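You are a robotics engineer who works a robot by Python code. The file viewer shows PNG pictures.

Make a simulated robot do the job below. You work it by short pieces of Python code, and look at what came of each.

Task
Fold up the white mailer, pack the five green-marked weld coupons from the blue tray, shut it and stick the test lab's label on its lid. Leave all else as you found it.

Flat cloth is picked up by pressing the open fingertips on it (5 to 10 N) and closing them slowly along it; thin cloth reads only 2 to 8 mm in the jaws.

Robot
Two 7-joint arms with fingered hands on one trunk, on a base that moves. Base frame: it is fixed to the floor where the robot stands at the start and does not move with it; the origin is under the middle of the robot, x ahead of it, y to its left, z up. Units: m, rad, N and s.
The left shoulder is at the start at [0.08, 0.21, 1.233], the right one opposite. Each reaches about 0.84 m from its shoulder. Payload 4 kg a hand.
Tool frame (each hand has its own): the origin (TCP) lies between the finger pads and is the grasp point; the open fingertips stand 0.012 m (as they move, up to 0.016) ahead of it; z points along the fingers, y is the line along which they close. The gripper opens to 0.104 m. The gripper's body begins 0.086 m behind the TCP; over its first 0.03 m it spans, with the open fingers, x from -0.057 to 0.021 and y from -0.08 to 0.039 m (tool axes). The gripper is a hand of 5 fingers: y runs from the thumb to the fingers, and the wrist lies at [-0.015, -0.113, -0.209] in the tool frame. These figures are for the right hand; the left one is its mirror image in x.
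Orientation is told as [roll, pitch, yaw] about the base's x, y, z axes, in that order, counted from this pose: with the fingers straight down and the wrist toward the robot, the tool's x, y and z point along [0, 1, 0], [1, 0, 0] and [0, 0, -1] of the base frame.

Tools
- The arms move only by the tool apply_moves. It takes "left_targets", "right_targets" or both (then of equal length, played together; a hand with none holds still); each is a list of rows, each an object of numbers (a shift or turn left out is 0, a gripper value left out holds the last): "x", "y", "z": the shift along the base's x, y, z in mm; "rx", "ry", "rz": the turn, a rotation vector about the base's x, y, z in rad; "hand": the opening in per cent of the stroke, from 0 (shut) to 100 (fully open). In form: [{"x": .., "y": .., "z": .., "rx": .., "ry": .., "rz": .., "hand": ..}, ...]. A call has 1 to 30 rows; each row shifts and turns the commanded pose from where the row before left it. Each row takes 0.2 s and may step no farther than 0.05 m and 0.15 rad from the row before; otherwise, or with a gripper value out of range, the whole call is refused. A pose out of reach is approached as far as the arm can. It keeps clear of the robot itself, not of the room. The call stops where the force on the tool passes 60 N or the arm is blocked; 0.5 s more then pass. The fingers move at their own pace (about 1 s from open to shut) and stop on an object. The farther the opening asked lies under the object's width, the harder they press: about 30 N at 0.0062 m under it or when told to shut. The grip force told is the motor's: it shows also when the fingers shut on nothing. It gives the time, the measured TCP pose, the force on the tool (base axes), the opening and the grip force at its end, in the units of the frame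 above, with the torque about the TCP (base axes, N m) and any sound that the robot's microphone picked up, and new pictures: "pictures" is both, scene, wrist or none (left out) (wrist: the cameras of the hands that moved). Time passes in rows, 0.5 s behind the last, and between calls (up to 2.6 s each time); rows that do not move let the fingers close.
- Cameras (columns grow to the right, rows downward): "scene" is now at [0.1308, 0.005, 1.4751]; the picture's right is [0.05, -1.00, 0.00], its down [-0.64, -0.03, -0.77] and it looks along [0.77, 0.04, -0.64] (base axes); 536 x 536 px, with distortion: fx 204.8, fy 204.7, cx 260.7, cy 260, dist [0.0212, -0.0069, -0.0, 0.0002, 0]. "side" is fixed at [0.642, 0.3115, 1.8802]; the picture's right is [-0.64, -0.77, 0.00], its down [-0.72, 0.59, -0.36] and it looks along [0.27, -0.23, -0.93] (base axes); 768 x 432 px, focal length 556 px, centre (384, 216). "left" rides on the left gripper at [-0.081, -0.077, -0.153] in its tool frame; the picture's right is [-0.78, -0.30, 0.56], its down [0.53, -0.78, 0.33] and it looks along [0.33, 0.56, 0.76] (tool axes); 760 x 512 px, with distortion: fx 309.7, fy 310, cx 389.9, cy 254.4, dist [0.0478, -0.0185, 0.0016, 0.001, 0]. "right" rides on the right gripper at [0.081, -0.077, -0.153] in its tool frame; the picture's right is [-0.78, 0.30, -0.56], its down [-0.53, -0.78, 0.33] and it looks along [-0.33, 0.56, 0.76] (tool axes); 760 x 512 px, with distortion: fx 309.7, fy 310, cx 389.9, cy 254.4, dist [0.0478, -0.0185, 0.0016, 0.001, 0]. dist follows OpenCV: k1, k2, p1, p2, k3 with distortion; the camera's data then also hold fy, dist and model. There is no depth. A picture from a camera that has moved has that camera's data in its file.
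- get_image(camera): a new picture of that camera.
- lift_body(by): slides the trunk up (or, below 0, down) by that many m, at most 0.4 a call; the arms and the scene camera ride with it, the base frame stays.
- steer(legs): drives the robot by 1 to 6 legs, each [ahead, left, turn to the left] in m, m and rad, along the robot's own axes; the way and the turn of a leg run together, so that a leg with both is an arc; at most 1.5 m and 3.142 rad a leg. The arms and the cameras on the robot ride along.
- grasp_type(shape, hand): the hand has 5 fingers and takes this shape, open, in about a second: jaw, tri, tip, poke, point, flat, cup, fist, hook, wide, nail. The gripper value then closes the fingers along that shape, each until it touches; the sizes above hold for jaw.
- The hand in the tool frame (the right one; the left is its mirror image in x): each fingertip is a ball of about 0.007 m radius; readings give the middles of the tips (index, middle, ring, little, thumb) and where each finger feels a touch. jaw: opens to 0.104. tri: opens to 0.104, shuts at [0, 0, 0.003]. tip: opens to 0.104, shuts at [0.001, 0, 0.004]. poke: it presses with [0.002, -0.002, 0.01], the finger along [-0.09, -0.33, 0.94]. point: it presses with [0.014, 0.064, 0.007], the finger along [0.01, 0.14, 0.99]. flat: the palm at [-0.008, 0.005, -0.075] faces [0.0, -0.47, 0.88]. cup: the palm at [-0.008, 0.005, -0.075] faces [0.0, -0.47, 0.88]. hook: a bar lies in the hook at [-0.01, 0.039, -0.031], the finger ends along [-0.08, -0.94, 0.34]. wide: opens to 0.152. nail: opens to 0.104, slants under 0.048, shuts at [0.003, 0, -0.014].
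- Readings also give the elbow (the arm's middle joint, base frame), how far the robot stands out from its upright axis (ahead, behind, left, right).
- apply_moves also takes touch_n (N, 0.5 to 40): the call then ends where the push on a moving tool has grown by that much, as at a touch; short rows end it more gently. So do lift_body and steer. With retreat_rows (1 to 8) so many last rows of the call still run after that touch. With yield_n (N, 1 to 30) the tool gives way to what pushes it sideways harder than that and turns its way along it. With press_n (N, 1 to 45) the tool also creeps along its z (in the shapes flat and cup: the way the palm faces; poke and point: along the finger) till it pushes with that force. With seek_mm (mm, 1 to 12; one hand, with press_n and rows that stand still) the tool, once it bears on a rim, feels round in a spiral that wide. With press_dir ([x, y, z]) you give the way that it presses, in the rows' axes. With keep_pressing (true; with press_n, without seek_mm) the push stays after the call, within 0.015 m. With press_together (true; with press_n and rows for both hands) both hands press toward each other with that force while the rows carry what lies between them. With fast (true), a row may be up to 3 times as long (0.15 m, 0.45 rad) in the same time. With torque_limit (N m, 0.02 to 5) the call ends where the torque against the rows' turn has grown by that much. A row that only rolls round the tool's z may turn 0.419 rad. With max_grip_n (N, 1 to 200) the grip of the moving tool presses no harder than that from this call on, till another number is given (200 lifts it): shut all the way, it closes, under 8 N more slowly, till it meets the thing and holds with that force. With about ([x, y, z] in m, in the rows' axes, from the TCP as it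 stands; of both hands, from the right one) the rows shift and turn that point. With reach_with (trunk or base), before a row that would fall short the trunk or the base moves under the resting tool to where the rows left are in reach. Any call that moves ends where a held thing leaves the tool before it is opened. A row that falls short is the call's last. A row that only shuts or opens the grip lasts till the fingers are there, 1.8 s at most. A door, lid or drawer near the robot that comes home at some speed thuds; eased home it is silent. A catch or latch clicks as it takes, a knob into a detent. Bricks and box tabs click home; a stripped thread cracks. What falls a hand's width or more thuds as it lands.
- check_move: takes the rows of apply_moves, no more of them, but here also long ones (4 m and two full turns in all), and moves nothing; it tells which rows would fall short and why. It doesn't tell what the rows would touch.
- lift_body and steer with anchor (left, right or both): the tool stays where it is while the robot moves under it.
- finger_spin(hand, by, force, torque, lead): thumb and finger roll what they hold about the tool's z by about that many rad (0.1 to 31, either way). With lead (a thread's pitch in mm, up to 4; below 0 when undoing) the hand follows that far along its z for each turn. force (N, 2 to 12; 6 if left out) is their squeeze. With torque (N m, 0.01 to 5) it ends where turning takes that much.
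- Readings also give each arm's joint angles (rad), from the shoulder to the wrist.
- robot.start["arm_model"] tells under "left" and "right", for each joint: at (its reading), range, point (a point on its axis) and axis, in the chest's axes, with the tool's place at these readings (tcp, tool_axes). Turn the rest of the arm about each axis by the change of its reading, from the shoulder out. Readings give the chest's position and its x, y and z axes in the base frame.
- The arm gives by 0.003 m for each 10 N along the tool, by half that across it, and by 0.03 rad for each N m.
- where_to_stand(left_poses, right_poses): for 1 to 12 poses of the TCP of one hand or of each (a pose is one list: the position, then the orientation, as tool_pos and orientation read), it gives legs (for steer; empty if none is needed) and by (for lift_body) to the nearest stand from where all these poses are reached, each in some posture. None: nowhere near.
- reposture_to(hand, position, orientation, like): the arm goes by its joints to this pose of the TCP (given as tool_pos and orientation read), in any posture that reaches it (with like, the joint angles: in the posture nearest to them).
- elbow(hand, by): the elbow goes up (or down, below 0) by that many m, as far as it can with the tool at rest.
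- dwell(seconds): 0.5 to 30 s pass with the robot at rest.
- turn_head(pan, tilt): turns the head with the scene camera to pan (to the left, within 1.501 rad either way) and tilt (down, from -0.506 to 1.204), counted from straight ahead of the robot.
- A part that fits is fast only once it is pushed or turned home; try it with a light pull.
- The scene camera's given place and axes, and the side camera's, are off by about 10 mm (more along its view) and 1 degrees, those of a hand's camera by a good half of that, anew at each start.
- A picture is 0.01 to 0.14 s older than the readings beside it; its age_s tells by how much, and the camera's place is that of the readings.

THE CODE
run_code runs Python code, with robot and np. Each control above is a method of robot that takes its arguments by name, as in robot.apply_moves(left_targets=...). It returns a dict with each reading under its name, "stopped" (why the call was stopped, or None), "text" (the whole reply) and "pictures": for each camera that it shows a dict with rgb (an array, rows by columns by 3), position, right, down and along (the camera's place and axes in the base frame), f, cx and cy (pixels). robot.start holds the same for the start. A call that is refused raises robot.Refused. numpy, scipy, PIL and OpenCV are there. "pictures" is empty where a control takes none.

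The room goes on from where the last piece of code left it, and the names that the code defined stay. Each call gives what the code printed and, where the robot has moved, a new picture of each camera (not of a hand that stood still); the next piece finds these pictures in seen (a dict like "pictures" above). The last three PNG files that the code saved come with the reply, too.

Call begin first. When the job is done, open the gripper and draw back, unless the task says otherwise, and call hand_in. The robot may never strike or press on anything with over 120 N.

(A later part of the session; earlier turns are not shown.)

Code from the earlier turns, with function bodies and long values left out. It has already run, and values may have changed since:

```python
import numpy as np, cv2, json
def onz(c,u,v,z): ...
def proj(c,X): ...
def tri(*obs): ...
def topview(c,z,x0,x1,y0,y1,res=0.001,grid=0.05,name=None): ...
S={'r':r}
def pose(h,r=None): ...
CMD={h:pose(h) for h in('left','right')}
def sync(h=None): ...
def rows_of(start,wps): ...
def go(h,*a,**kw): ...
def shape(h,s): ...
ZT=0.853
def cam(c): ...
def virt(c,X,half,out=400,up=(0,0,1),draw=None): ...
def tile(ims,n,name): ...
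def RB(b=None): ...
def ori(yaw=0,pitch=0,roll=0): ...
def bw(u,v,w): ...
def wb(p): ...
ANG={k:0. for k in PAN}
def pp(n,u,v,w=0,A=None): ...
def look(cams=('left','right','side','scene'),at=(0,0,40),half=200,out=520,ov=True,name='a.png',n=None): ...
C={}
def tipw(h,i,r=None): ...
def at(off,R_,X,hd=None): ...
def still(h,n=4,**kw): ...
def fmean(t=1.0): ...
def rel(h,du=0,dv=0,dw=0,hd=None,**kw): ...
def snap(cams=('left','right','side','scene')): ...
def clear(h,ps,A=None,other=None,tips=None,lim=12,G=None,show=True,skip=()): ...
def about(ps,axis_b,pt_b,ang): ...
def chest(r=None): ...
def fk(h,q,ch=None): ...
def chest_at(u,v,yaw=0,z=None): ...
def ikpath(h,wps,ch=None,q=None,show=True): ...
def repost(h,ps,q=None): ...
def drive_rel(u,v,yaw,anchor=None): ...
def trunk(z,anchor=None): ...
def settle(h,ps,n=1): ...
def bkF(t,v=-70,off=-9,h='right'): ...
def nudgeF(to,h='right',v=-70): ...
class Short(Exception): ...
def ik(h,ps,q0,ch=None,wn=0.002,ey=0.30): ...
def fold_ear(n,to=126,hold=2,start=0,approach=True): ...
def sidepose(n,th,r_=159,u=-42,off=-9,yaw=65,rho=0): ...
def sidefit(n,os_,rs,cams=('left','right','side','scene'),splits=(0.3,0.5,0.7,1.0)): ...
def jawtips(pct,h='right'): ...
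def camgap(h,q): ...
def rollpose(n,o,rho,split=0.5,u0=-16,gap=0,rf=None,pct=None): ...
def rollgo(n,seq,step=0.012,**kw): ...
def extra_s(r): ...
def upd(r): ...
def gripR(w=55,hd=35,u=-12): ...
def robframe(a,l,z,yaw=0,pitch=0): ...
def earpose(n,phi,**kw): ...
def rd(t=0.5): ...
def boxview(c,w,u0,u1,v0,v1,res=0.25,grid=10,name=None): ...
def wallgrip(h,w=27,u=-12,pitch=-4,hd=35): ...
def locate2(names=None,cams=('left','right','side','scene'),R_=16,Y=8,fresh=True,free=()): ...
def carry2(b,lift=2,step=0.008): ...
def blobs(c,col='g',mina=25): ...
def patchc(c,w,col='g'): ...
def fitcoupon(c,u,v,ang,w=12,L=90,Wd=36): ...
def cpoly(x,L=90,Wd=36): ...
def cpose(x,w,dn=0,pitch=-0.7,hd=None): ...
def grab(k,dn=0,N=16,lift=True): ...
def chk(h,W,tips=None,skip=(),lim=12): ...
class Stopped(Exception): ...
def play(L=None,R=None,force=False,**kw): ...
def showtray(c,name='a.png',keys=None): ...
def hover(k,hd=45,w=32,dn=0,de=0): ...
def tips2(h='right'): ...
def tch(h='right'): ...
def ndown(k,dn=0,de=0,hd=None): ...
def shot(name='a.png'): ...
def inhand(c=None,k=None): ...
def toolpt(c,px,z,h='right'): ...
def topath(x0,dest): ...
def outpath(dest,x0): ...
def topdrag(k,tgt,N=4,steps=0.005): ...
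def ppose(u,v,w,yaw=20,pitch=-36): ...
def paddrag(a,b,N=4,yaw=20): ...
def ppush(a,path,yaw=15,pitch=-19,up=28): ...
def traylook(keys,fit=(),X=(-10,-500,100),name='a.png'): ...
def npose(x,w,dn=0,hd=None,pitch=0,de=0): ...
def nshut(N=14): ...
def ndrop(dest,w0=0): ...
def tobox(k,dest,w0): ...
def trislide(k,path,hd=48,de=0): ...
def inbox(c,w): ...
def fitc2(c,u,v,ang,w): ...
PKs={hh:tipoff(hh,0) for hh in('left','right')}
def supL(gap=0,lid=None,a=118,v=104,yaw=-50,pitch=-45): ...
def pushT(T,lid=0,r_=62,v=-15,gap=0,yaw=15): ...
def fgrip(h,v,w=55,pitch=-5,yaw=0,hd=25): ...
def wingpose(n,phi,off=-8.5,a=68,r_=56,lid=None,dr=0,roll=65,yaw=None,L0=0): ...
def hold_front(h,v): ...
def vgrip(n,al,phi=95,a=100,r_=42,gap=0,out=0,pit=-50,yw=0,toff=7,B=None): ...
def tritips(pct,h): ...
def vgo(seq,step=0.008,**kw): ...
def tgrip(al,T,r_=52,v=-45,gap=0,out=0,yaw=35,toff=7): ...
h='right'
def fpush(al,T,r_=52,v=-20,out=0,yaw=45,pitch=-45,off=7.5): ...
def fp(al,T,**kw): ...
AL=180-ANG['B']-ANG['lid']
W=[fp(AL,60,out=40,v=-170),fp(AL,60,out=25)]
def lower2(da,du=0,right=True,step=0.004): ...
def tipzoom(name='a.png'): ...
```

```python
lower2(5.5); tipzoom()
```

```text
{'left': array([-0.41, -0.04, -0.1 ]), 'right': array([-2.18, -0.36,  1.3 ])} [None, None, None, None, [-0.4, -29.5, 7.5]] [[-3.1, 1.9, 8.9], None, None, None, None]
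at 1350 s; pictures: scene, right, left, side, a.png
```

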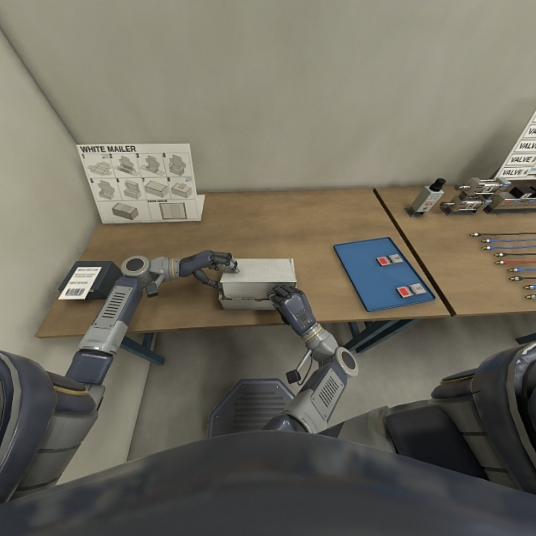

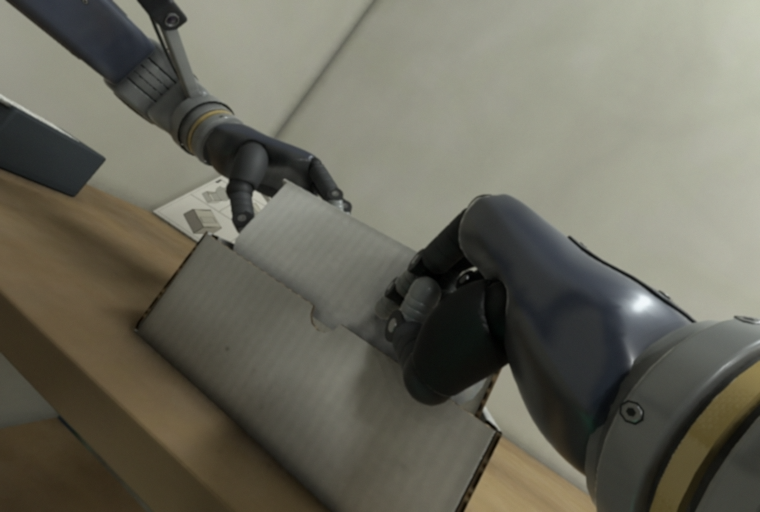

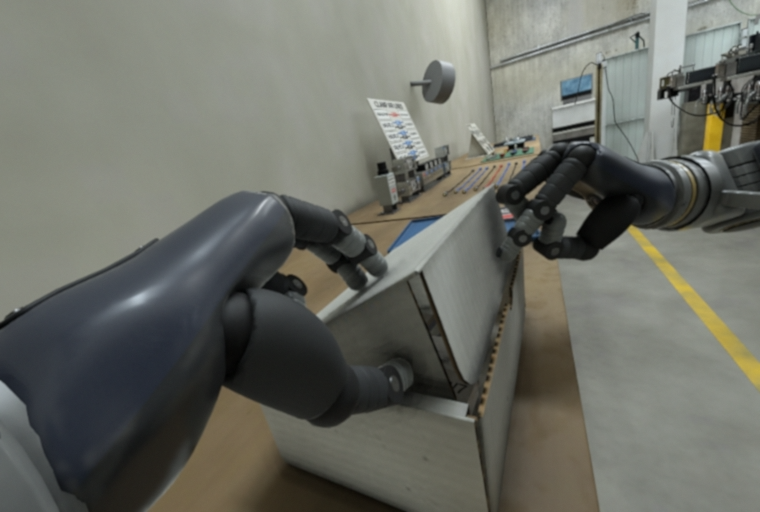

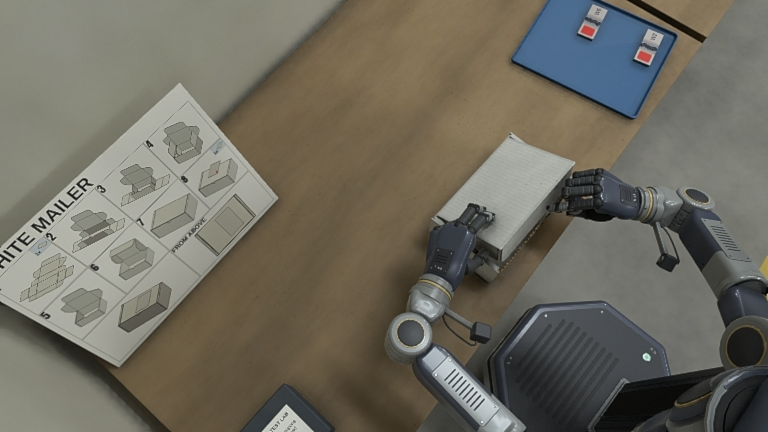

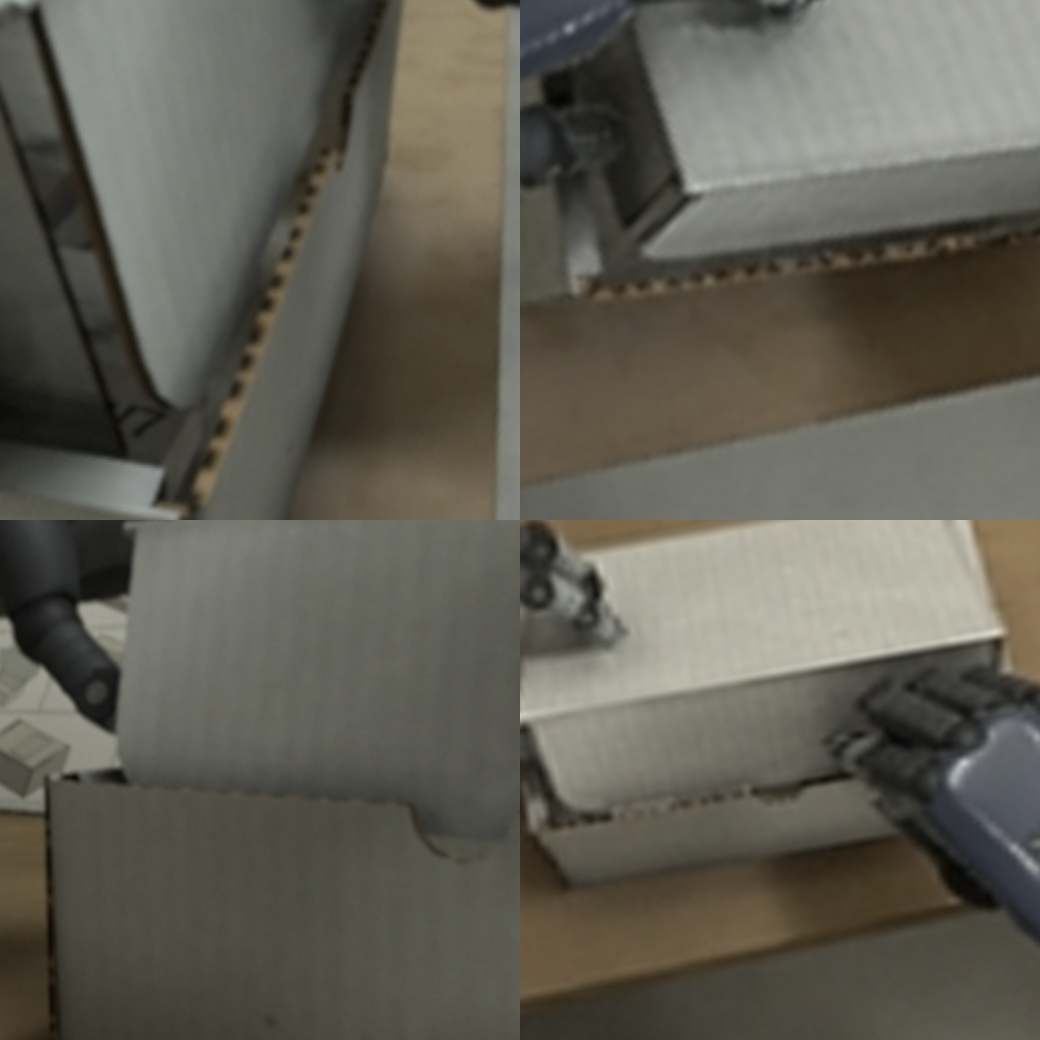

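```python
rel('left',0,22,0,step=0.006,quiet=True); print([np.round(wb(tipw('left',i)),1).tolist() for i in (0,1,4)],tch('left'))
lower2(3)
rel('right',-25,-10,8,step=0.008,quiet=True); print(fmean(0.5),tch('left'))
rel('right',-10,-40,10,quiet=True)
lower2(9,right=False)
print([np.round(wb(tipw('left',i)),1).tolist() for i in (0,1,4)])
ANG.update(T=95,wL=88); locate2(R_=0,free=('B','lid'))
look(at=(-20,0,80),half=150)
```

```text
[[-9.3, 88.6, 134.9], [5.4, 93.3, 127.0], [-34.2, 131.0, 92.6]] []
{'left': array([0.79, 0.48, 3.9 ]), 'right': array([-3.25, -0.69, -1.  ])} [[-9.7, 27.8, 6.6], [7.2, 28.7, 8.3], None, None, None] [[-2.9, 3.7, 10.6], None, None, None, None]
{'left': array([ 0.22, -0.54,  2.5 ]), 'right': array([ 1.11, -0.68, -0.2 ])} [[-8.9, 27.7, 6.6], [8.1, 28.5, 8.2], None, None, None]
{'left': array([-0.13, -0.18,  1.4 ]), 'right': array([ 0.56,  0.32, -0.5 ])} [[-8.5, 28.3, 8.4], [9.9, 27.2, 6.9], None, None, None] []
[[-18.7, 88.4, 117.6], [-2.3, 94.5, 113.7], [-34.3, 131.4, 71.5]]
locate [812.41 -89.91   9.13  90.9   73.71] 188
at 1359 s; pictures: scene, right, left, side, a.png
```

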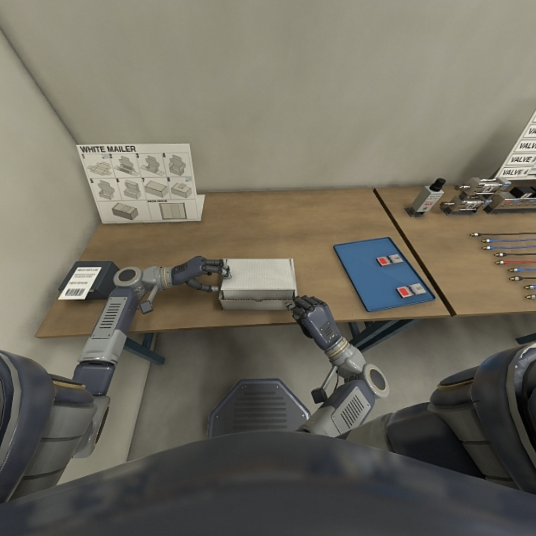

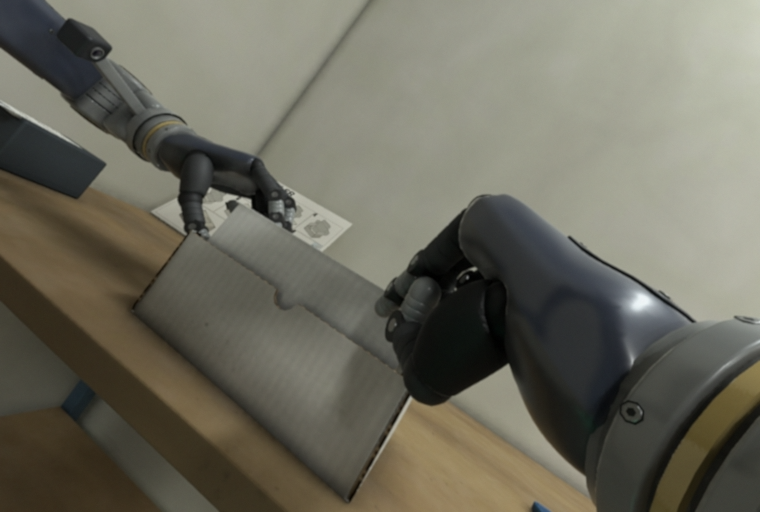

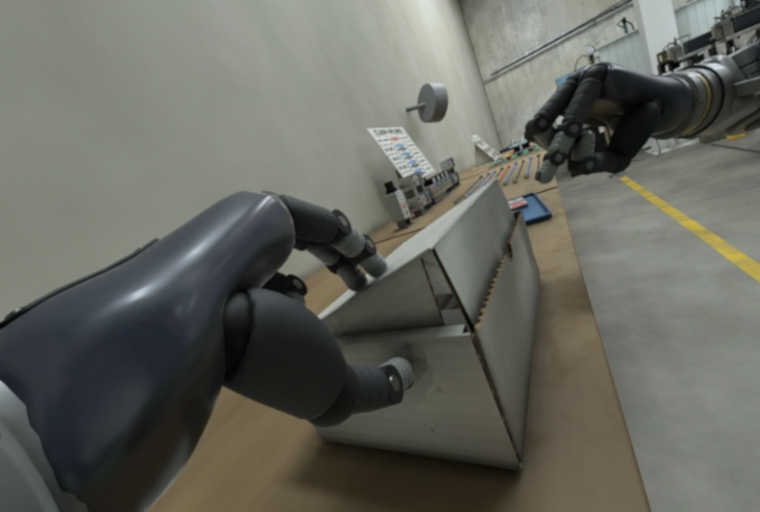

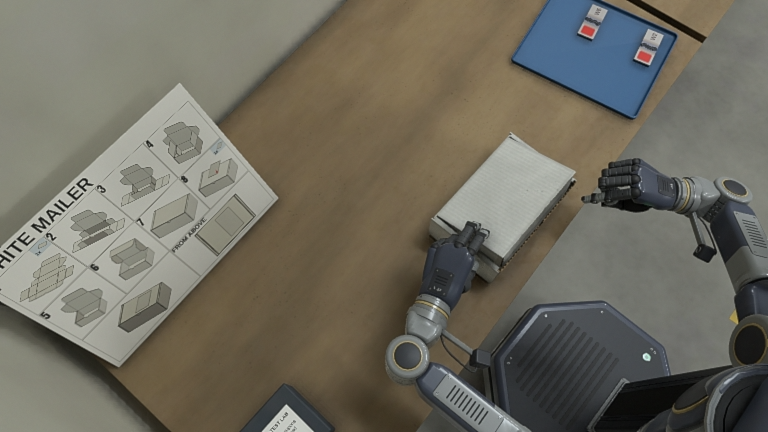

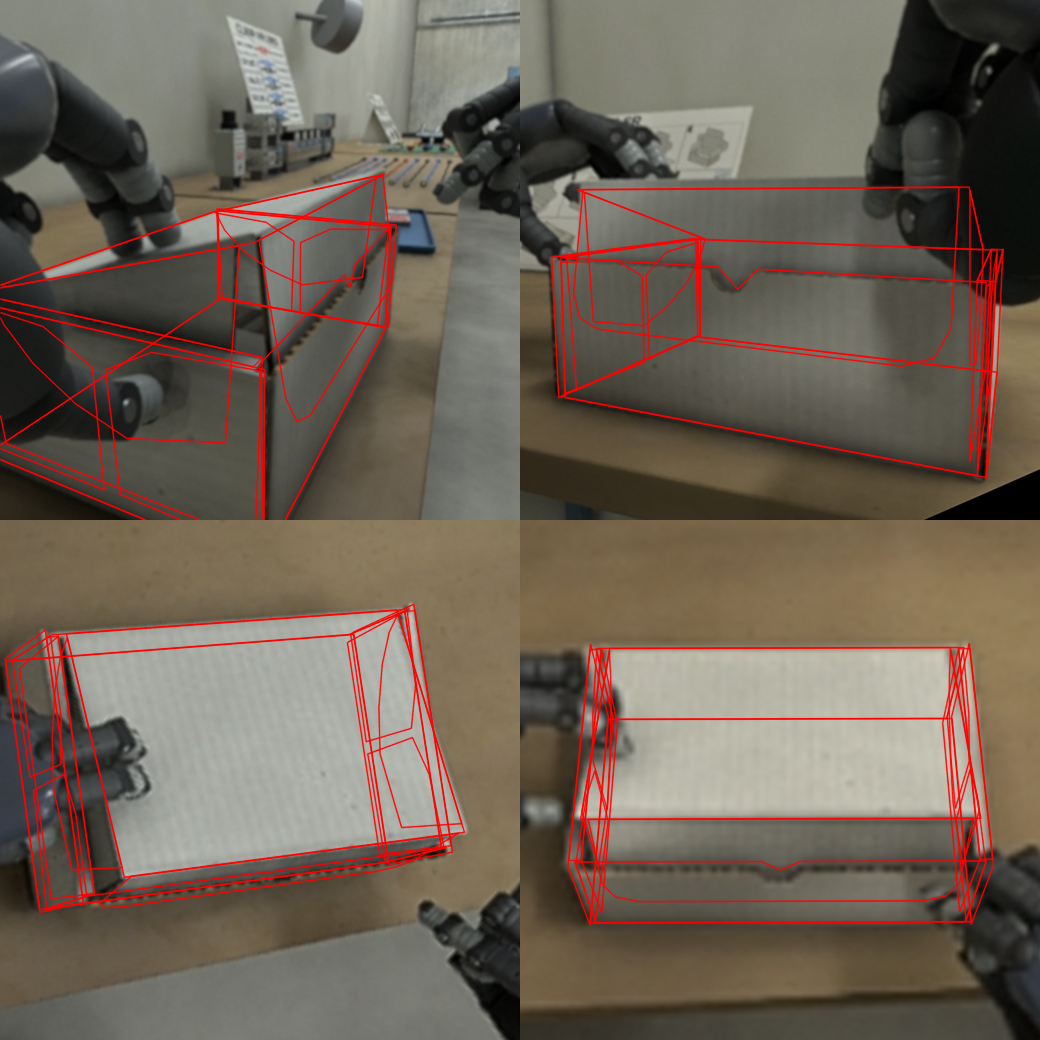

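```python
lower2(12,right=False); print([np.round(wb(tipw('left',i)),1).tolist() for i in (0,1,4)])
h='left'
r=rel(h,0,0,-16,step=0.002,touch_n=5,quiet=True); extra_s(r); print([np.round(wb(tipw('left',i)),1).tolist() for i in (0,1,4)],r['left_contact_force'])
r=go(h,[CMD[h][:2]]*10,press_n=8,press_dir=[0,0,-1],quiet=True); extra_s(r); print([np.round(wb(tipw('left',i)),1).tolist() for i in (0,1,4)],r['left_contact_force'],tch(h))
ANG.update(lid=180-ANG['B'],T=90)
look(at=(-20,0,60),half=150,ov=False,name='b.png')
sync(h)
for i in range(4):
    rel(h,0,0,4,step=0.002,quiet=True); print(fmean(0.6)[h],np.round(wb(tipw('left',0)),1),tch(h))
look(at=(-20,0,60),half=150,ov=False)
```

```text
{'left': array([ 1.37, -0.32,  2.  ]), 'right': array([ 0.24, -1.05,  0.3 ])} [[-9.4, 26.9, 6.6], [8.8, 27.1, 7.7], None, None, None] []
[[-25.1, 89.0, 96.3], [-7.0, 93.4, 95.1], [-31.1, 131.8, 46.7]]
  | stopped in row 8 (left hand): the force on the tool changed by as much as was asked; the commanded pose now lies on the row's line, as far along as the tool got
[[-24.9, 89.5, 85.6], [-7.0, 92.7, 85.4], [-30.6, 131.7, 36.1]] [0.3, 0.2, 3.5]
[[-25.3, 89.7, 84.9], [-7.7, 94.3, 85.3], [-30.8, 132.8, 35.3]] [-1.1, 1.6, 9.2] [None, [11.9, 32.2, 12.1], None, None, None]
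[-2.24 -2.58  4.7 ] [-25.1  86.1  86.5] [None, [13.2, 28.9, 11.1], None, None, None]
[ 0.43  0.13 -0.3 ] [-25.8  87.9  88.2] []
[0.19 0.58 0.  ] [-23.2  88.4  92. ] []
[-0.75 -0.28 -0.4 ] [-24.1  87.8  97.3] []
at 1372 s; pictures: scene, left, side, b.png, a.png
```

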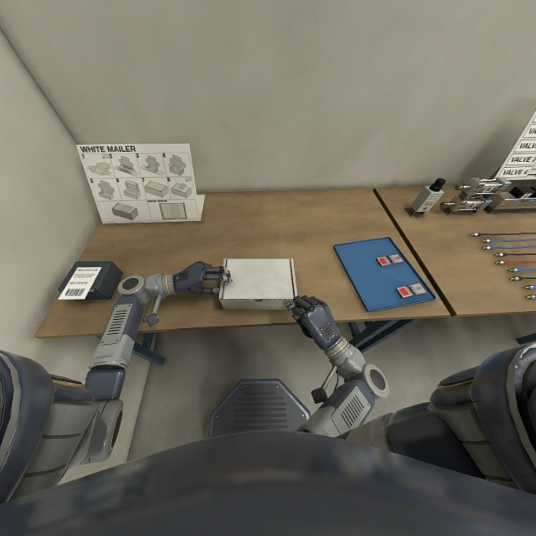

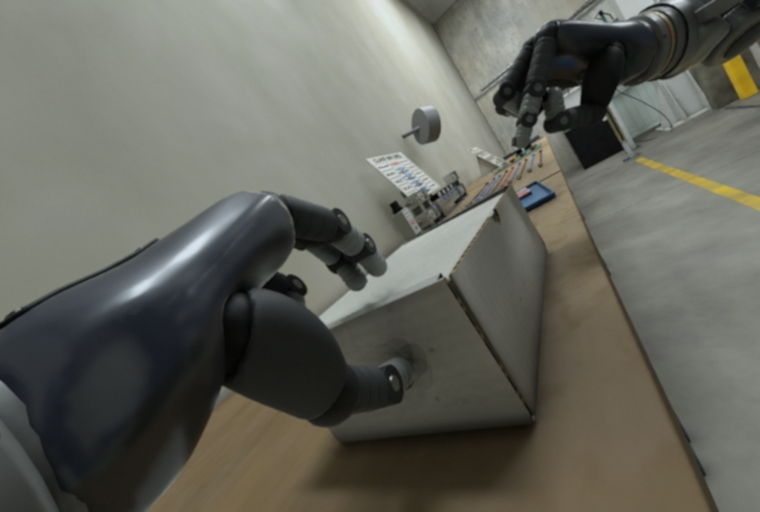

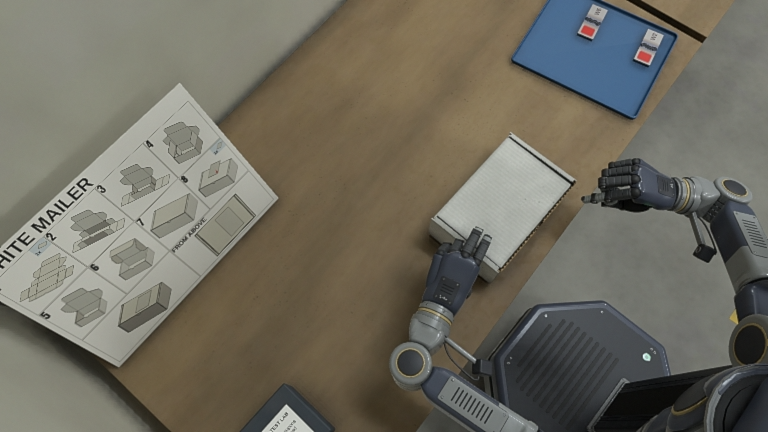

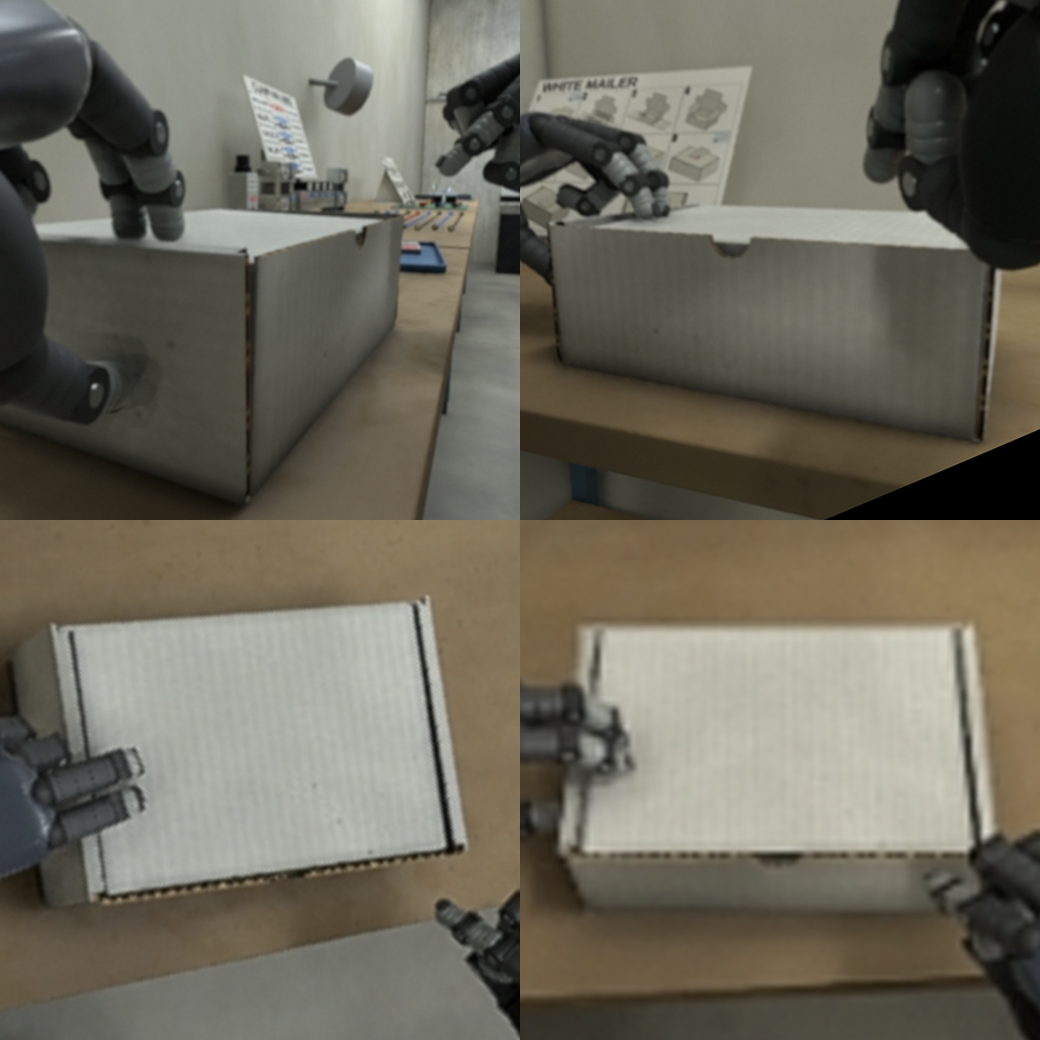

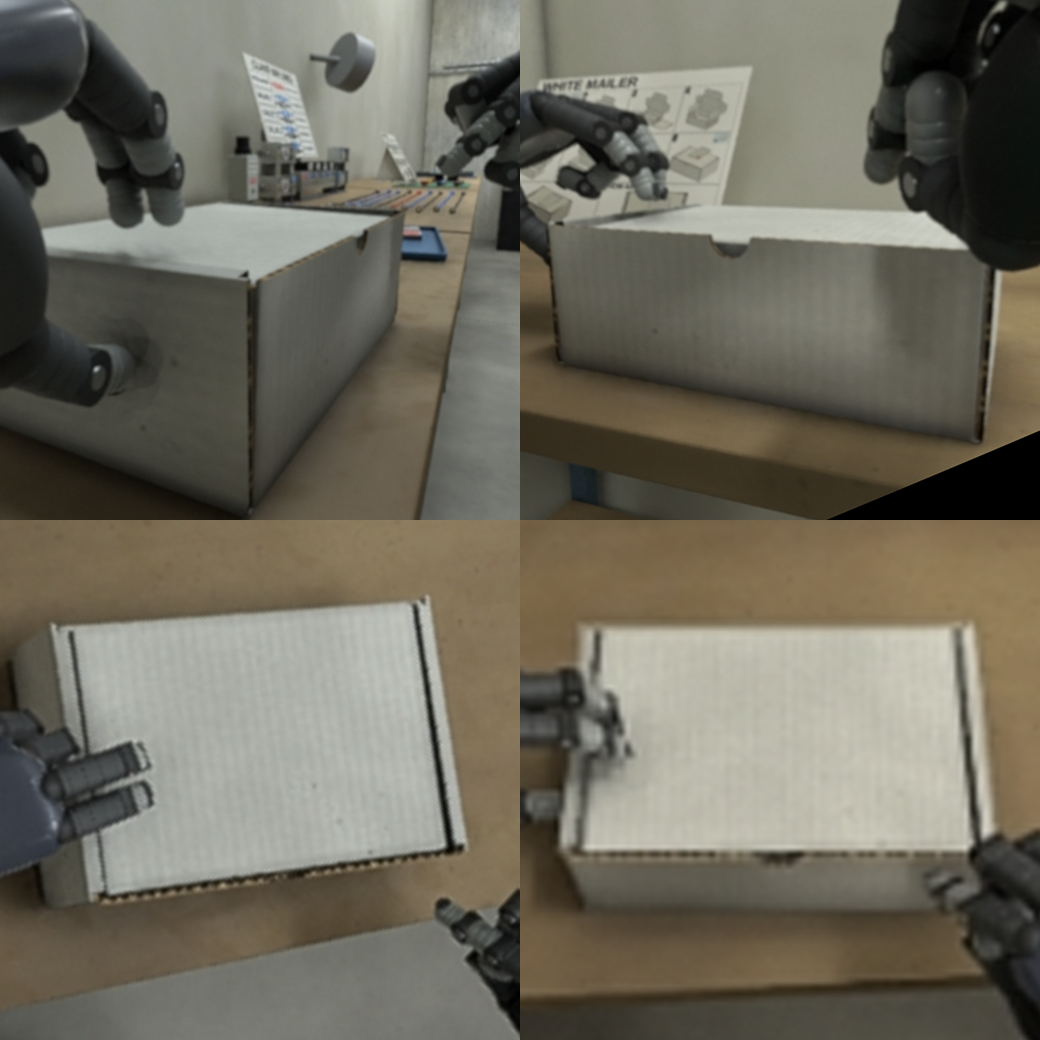

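```python
import inspect
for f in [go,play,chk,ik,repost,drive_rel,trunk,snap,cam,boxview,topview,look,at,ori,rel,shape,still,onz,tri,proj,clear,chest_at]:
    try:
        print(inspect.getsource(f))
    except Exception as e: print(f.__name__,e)
snap()
from PIL import Image
Image.fromarray(C['side']['rgb']).resize((1536,864),Image.LANCZOS).save('a.png')
Image.fromarray(C['scene']['rgb']).resize((1072,1072),Image.LANCZOS).save('b.png')
```

```text
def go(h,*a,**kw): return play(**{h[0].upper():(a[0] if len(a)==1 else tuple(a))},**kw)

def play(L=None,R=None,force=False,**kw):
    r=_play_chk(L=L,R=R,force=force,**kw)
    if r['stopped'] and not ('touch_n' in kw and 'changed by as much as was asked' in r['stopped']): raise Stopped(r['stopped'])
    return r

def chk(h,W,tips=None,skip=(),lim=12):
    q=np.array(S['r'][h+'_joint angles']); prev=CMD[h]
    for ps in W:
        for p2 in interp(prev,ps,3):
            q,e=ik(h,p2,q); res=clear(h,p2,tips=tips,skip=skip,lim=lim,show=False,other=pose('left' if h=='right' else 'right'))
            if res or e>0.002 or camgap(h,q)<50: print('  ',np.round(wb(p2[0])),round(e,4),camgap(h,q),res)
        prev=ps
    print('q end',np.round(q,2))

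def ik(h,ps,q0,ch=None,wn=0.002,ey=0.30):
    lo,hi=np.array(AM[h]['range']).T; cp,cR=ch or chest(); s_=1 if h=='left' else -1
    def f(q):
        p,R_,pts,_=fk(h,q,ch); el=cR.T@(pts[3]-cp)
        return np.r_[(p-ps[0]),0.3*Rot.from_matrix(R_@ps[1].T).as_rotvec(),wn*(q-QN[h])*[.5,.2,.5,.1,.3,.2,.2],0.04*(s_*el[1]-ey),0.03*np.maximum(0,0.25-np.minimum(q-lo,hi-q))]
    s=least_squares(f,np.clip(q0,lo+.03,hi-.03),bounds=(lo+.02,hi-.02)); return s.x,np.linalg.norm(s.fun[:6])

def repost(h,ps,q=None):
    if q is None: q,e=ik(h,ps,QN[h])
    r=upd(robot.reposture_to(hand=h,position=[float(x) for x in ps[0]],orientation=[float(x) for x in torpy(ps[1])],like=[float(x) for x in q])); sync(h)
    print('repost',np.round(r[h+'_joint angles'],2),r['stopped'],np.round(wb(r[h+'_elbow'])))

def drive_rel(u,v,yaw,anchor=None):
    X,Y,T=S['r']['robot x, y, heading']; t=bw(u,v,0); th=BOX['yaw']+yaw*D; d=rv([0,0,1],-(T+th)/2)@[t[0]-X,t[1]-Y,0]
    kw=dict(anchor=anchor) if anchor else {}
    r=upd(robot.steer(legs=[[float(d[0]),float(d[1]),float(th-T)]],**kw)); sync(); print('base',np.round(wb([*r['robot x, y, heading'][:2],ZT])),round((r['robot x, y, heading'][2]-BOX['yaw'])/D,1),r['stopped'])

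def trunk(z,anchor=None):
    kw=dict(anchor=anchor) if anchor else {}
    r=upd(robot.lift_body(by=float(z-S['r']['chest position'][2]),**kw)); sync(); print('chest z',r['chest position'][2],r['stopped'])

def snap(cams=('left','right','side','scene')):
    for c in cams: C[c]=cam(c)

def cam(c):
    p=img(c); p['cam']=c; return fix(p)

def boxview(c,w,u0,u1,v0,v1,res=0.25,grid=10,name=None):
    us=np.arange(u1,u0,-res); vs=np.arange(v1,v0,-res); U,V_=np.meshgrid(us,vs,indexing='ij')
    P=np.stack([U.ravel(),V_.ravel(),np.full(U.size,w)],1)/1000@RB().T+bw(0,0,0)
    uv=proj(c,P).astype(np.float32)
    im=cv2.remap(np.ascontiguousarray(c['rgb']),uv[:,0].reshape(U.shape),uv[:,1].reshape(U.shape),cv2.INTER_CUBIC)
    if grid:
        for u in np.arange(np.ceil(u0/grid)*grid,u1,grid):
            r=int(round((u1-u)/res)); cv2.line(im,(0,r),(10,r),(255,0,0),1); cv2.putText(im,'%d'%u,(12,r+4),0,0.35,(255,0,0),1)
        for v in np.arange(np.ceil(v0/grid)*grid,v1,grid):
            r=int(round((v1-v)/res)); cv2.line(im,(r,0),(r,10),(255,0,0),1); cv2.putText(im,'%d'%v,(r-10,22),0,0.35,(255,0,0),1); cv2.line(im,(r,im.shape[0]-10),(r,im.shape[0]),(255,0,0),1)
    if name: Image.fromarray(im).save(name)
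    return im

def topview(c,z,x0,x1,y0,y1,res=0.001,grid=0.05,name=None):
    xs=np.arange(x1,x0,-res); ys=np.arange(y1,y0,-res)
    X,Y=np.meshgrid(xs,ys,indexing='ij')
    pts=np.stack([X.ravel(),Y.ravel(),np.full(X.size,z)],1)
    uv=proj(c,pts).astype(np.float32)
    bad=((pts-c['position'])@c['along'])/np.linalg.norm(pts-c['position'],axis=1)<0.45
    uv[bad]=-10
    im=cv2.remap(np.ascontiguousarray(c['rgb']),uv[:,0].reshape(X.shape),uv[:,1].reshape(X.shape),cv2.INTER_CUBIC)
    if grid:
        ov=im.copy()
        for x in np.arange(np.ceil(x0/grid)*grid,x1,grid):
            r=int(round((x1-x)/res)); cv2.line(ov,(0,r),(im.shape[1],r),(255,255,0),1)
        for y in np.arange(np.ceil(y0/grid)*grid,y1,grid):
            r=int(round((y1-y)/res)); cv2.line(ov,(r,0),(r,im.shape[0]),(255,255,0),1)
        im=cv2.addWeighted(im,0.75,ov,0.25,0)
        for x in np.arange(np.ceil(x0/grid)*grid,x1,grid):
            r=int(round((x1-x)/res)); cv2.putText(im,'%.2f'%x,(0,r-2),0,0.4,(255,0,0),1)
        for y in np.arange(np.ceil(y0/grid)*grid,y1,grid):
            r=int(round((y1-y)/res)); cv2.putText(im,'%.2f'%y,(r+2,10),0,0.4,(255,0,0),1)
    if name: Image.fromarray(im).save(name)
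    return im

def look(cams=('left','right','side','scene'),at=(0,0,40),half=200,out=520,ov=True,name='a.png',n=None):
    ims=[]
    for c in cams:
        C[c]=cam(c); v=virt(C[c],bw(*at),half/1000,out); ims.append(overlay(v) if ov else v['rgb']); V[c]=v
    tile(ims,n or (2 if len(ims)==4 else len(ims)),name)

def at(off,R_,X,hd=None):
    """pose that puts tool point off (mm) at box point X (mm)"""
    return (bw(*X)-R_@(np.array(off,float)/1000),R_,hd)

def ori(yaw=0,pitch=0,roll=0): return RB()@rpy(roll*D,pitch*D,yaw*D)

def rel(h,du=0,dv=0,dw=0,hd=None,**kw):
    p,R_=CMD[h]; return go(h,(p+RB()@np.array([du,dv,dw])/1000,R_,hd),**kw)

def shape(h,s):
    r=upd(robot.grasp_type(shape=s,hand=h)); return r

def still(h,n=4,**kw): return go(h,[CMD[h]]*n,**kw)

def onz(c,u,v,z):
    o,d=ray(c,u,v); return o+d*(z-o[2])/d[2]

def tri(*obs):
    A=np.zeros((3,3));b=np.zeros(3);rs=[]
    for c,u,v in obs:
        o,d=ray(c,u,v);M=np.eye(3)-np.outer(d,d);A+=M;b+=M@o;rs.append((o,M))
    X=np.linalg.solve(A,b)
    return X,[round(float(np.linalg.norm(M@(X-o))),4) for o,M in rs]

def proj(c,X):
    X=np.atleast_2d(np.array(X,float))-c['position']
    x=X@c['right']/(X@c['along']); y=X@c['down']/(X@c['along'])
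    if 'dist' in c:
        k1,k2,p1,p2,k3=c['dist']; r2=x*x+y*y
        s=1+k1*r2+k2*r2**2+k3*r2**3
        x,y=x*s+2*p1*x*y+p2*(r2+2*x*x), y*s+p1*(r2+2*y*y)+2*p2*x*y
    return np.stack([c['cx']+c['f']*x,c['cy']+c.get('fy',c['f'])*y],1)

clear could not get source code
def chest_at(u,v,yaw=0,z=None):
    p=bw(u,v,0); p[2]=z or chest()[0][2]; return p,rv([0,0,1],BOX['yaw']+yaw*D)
at 1372 s; pictures: a.png, b.png
```

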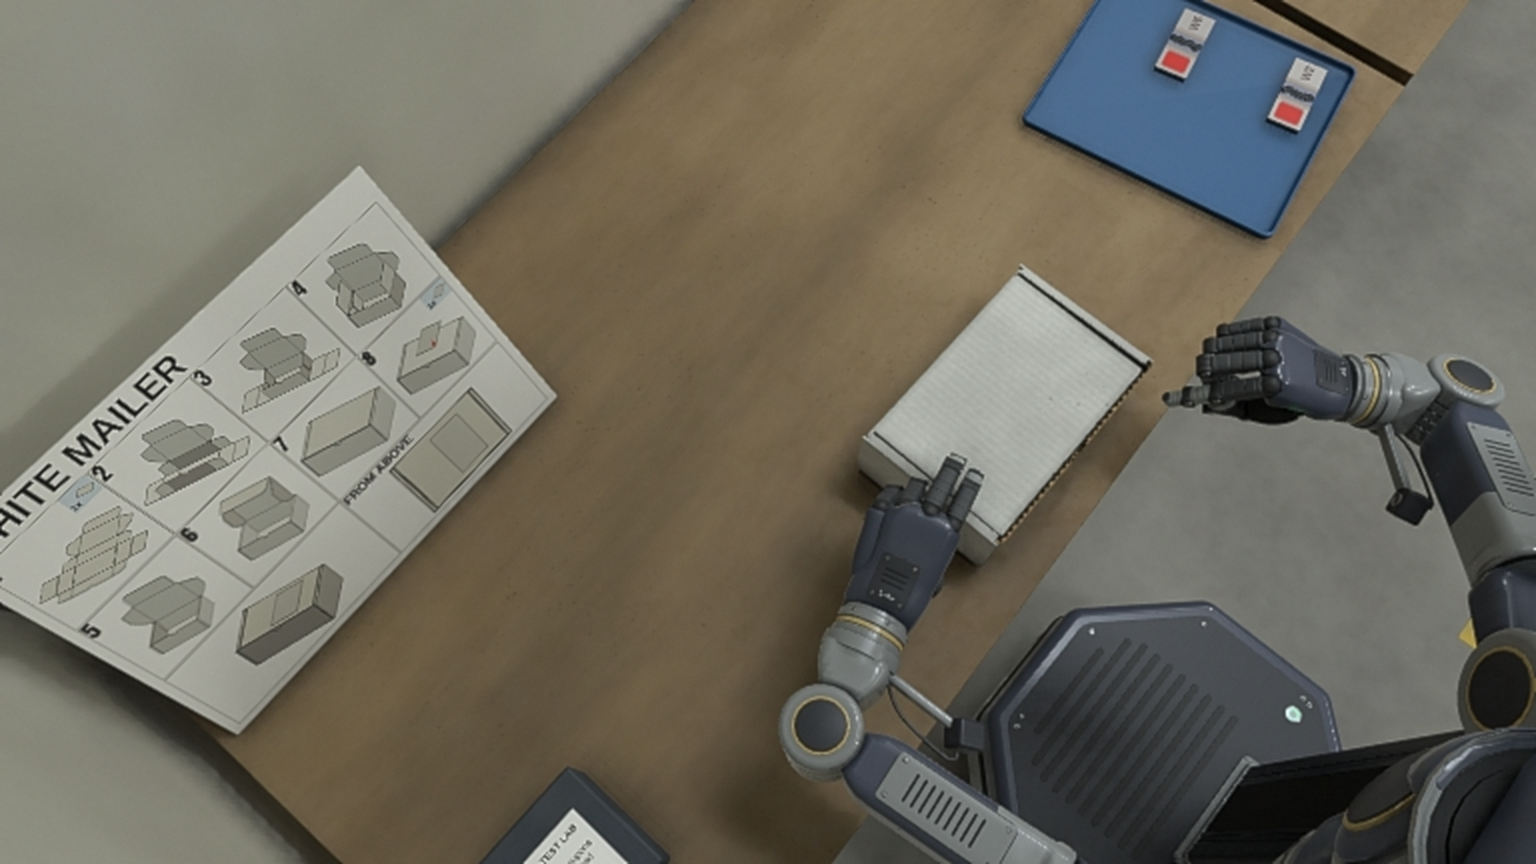

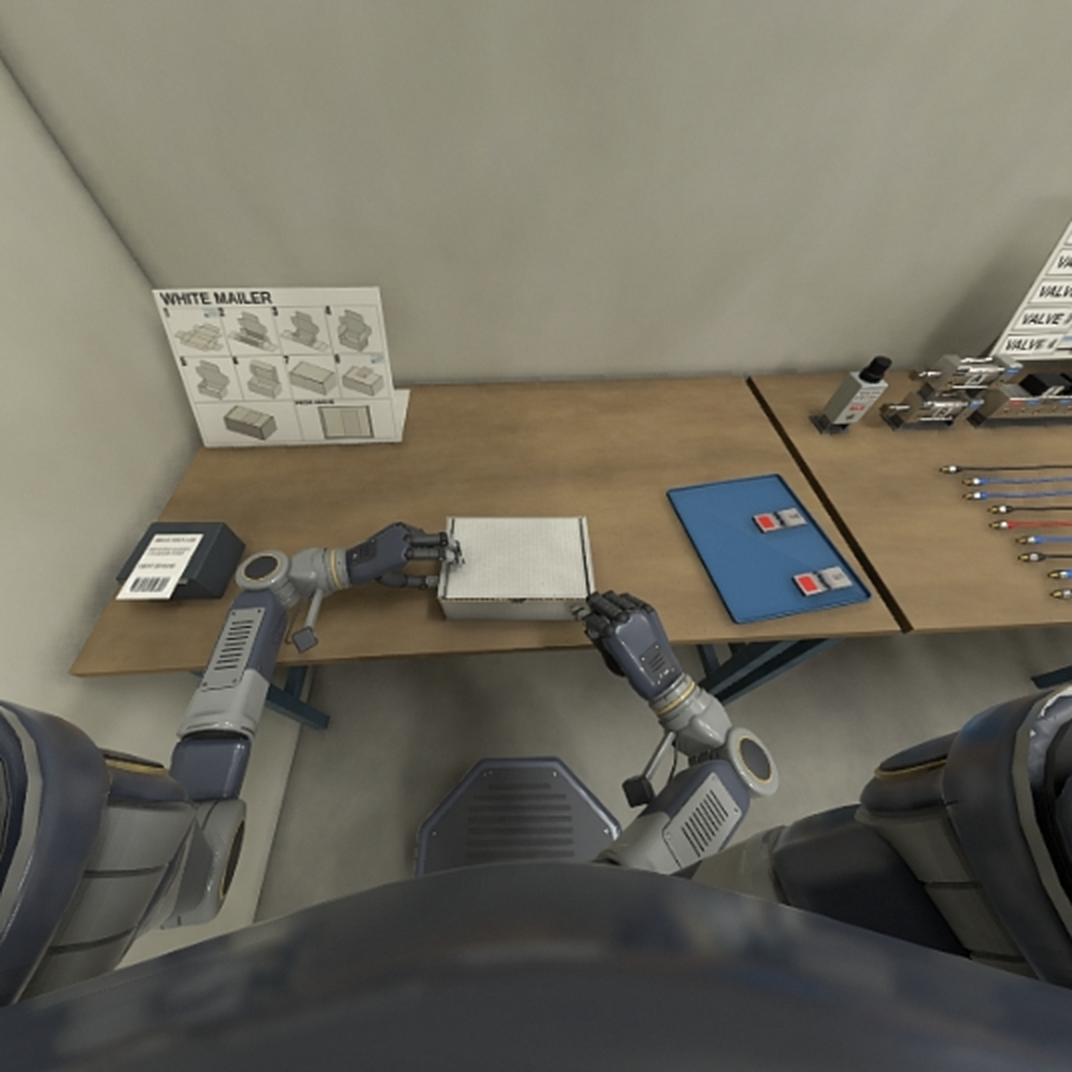

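```python
sync()
rel('left',0,25,25)
rel('left',0,20,110)
rel('right',-20,-80,80)
print(np.round(wb(pose('left')[0])),np.round(wb(pose('right')[0])))
ps=at((0,0,0),ori(30,-22,30),(-30,-360,270))
q,e=ik('right',ps,np.array([1.2,0.8,-0.9,1.5,1.6,-1.5,-0.6]),ey=0.36); print(np.round(q,2),e)
rel('right',20,-80,90)
print(np.round(wb(pose('right')[0])),S['r']['right_joint angles'])
```

```text
L p [0.7679 0.0423 0.9526] o [ -5.6 -49.6 -61. ] F [0.1, -1.4, -0.4] w 0.05 g 0.1
  | left joints allow a turn about the tool's z of: [1.92, -1.396]
L p [0.764  0.0625 1.0635] o [ -5.5 -49.5 -61.1] F [0.0, 0.7, 0.1] w 0.0503 g 0.1
  | left joints allow a turn about the tool's z of: [2.269, -4.189]
R p [ 0.7084 -0.2713  1.0478] o [ -0.2 -62.9  46.1] F [0.0, -1.0, 0.3] w 0.0001 g 0.0
  | right joints allow a turn about the tool's z of: [1.047, -1.047]
[-24. 157. 211.] [-131. -163.  195.]
[ 1.33  0.84 -0.62  1.48  1.73 -1.78 -0.5 ] 0.00011002127950763913
R p [ 0.741  -0.3458  1.1391] o [  0.  -62.9  46. ] F [1.0, -0.3, 0.3] w 0.0001 g 0.0
  | right joints allow a turn about the tool's z of: [0.873, -2.967]
[-111. -241.  286.] [1.15, -0.155, 0.04, 2.178, 1.847, -1.719, -1.077]
at 1377 s; pictures: scene, right, left, side
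```

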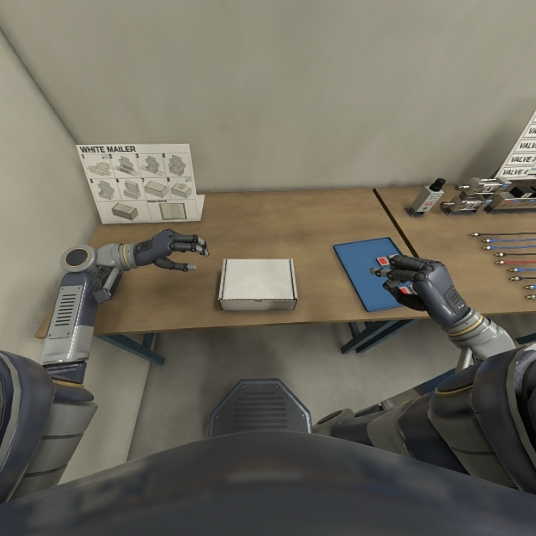

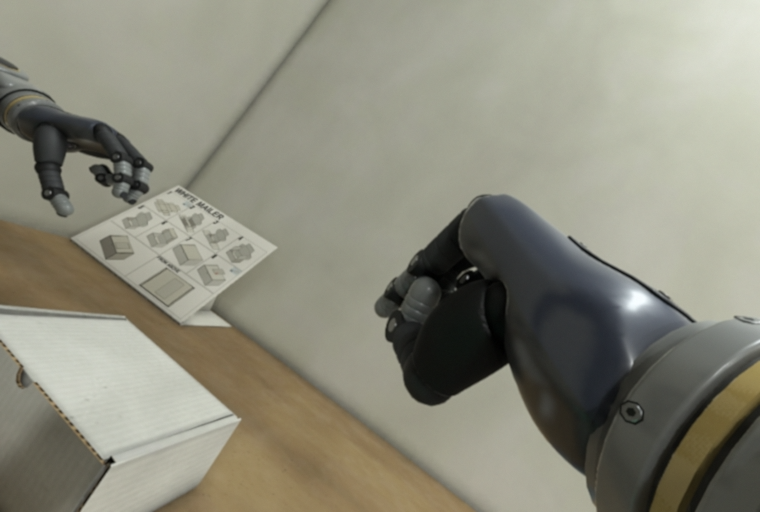

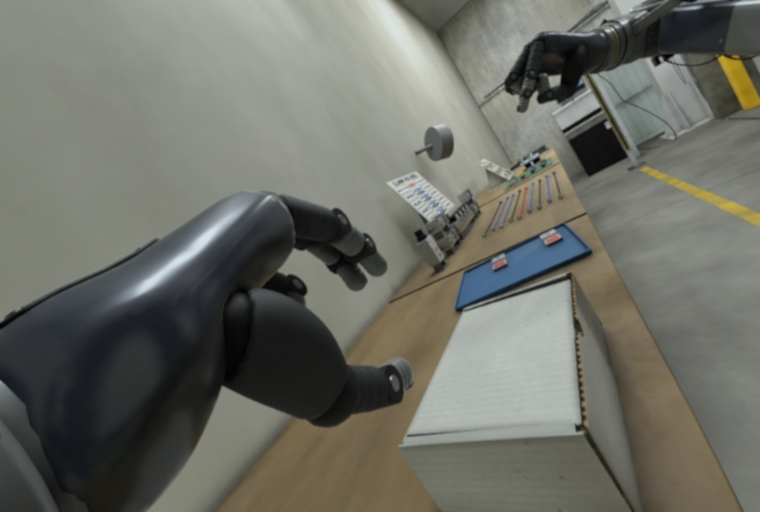

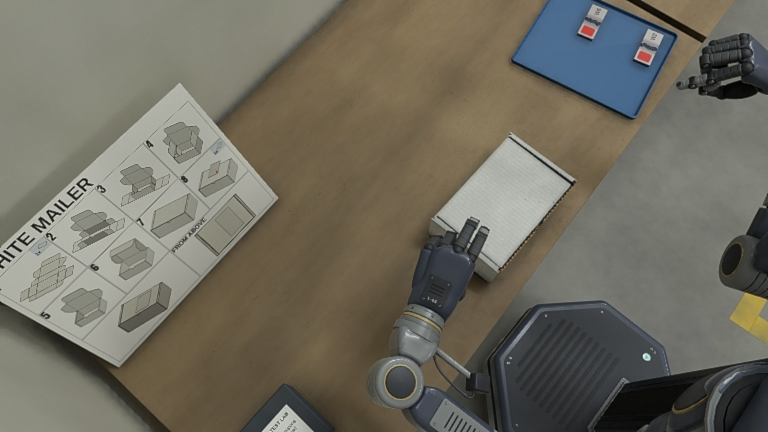

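```python
ps=at((0,0,0),ori(30,-22,30),(-30,-360,270))
q,e=ik('right',ps,np.array([1.2,0.8,-0.9,1.5,1.6,-1.5,-0.6]),ey=0.36)
repost('right',ps,q)
def camview(h,ps):
    sx=-1 if h=='left' else 1
    o=ps[0]+ps[1]@np.array([0.081*sx,-0.077,-0.153]); d=ps[1]@np.array([-0.33*sx,0.56,0.76]); 
    return np.round(wb(o)),np.round(RB().T@d,2)
for o_,X in [(ori(0,0,0),(-40,380,240)),(ori(0,-20,0),(-40,380,240)),(ori(30,0,0),(-40,380,240)),(ori(45,10,0),(-40,380,240))]:
    ps=at((0,0,0),o_,X); q,e=ik('left',ps,np.array(S['r']['left_joint angles'])); p,R_,pts,_=fk('left',q,None)
    print(camview('left',ps),np.round(q,2),round(e,4),camgap('left',q),np.round(wb(pts[3])))
# wall
c=C['scene']
for uv in [(72,674),(203,447),(410,388),(748,377)]:
    print(uv,np.round(wb(onz(c,uv[0]/2,uv[1]/2,ZT))))
for uv in [(116,598),(169,598),(203,534),(157,534),(149,523),(226,523),(246,545),(222,597),(172,598)]:
    print(uv,np.round(wb(onz(c,uv[0]/2,uv[1]/2,ZT+0.055))))
```

```text
repost [ 1.57  1.05 -1.07  1.49  2.04 -1.51 -0.58] None [-385. -471.  264.]
(array([-117.,  299.,  393.]), array([ 0.56,  0.33, -0.76])) [ 1.33  0.82 -0.74  2.    0.9  -1.81 -0.  ] 0.0003 115 [-333.  409.  208.]
(array([-165.,  299.,  357.]), array([ 0.79,  0.33, -0.52])) [ 1.01  0.38 -0.13  2.17  0.76 -1.7  -0.43] 0.0 104 [-322.  284.  138.]
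(array([-66., 271., 393.]), array([ 0.32,  0.57, -0.76])) [ 1.37  0.97 -1.02  2.11  0.68 -1.84  0.68] 0.0004 117 [-339.  442.  245.]
(array([-18., 288., 404.]), array([ 0.06,  0.53, -0.85])) [ 1.38  1.35 -1.24  1.96  1.02 -1.79  1.16] 0.0001 117 [-335.  493.  352.]
(72, 674) [-156.  661.    0.]
(203, 447) [325. 683.   0.]
(410, 388) [538. 267.   0.]
(748, 377) [ 586. -602.    0.]
(116, 598) [-60. 609.  55.]
(169, 598) [-61. 530.  55.]
(203, 534) [ 57. 532.  55.]
(157, 534) [ 58. 608.  55.]
(149, 523) [ 81. 633.  55.]
(226, 523) [ 80. 503.  55.]
(246, 545) [ 35. 452.  55.]
(222, 597) [-60. 452.  55.]
(172, 598) [-61. 526.  55.]
at 1381 s; pictures: scene, right, side
```

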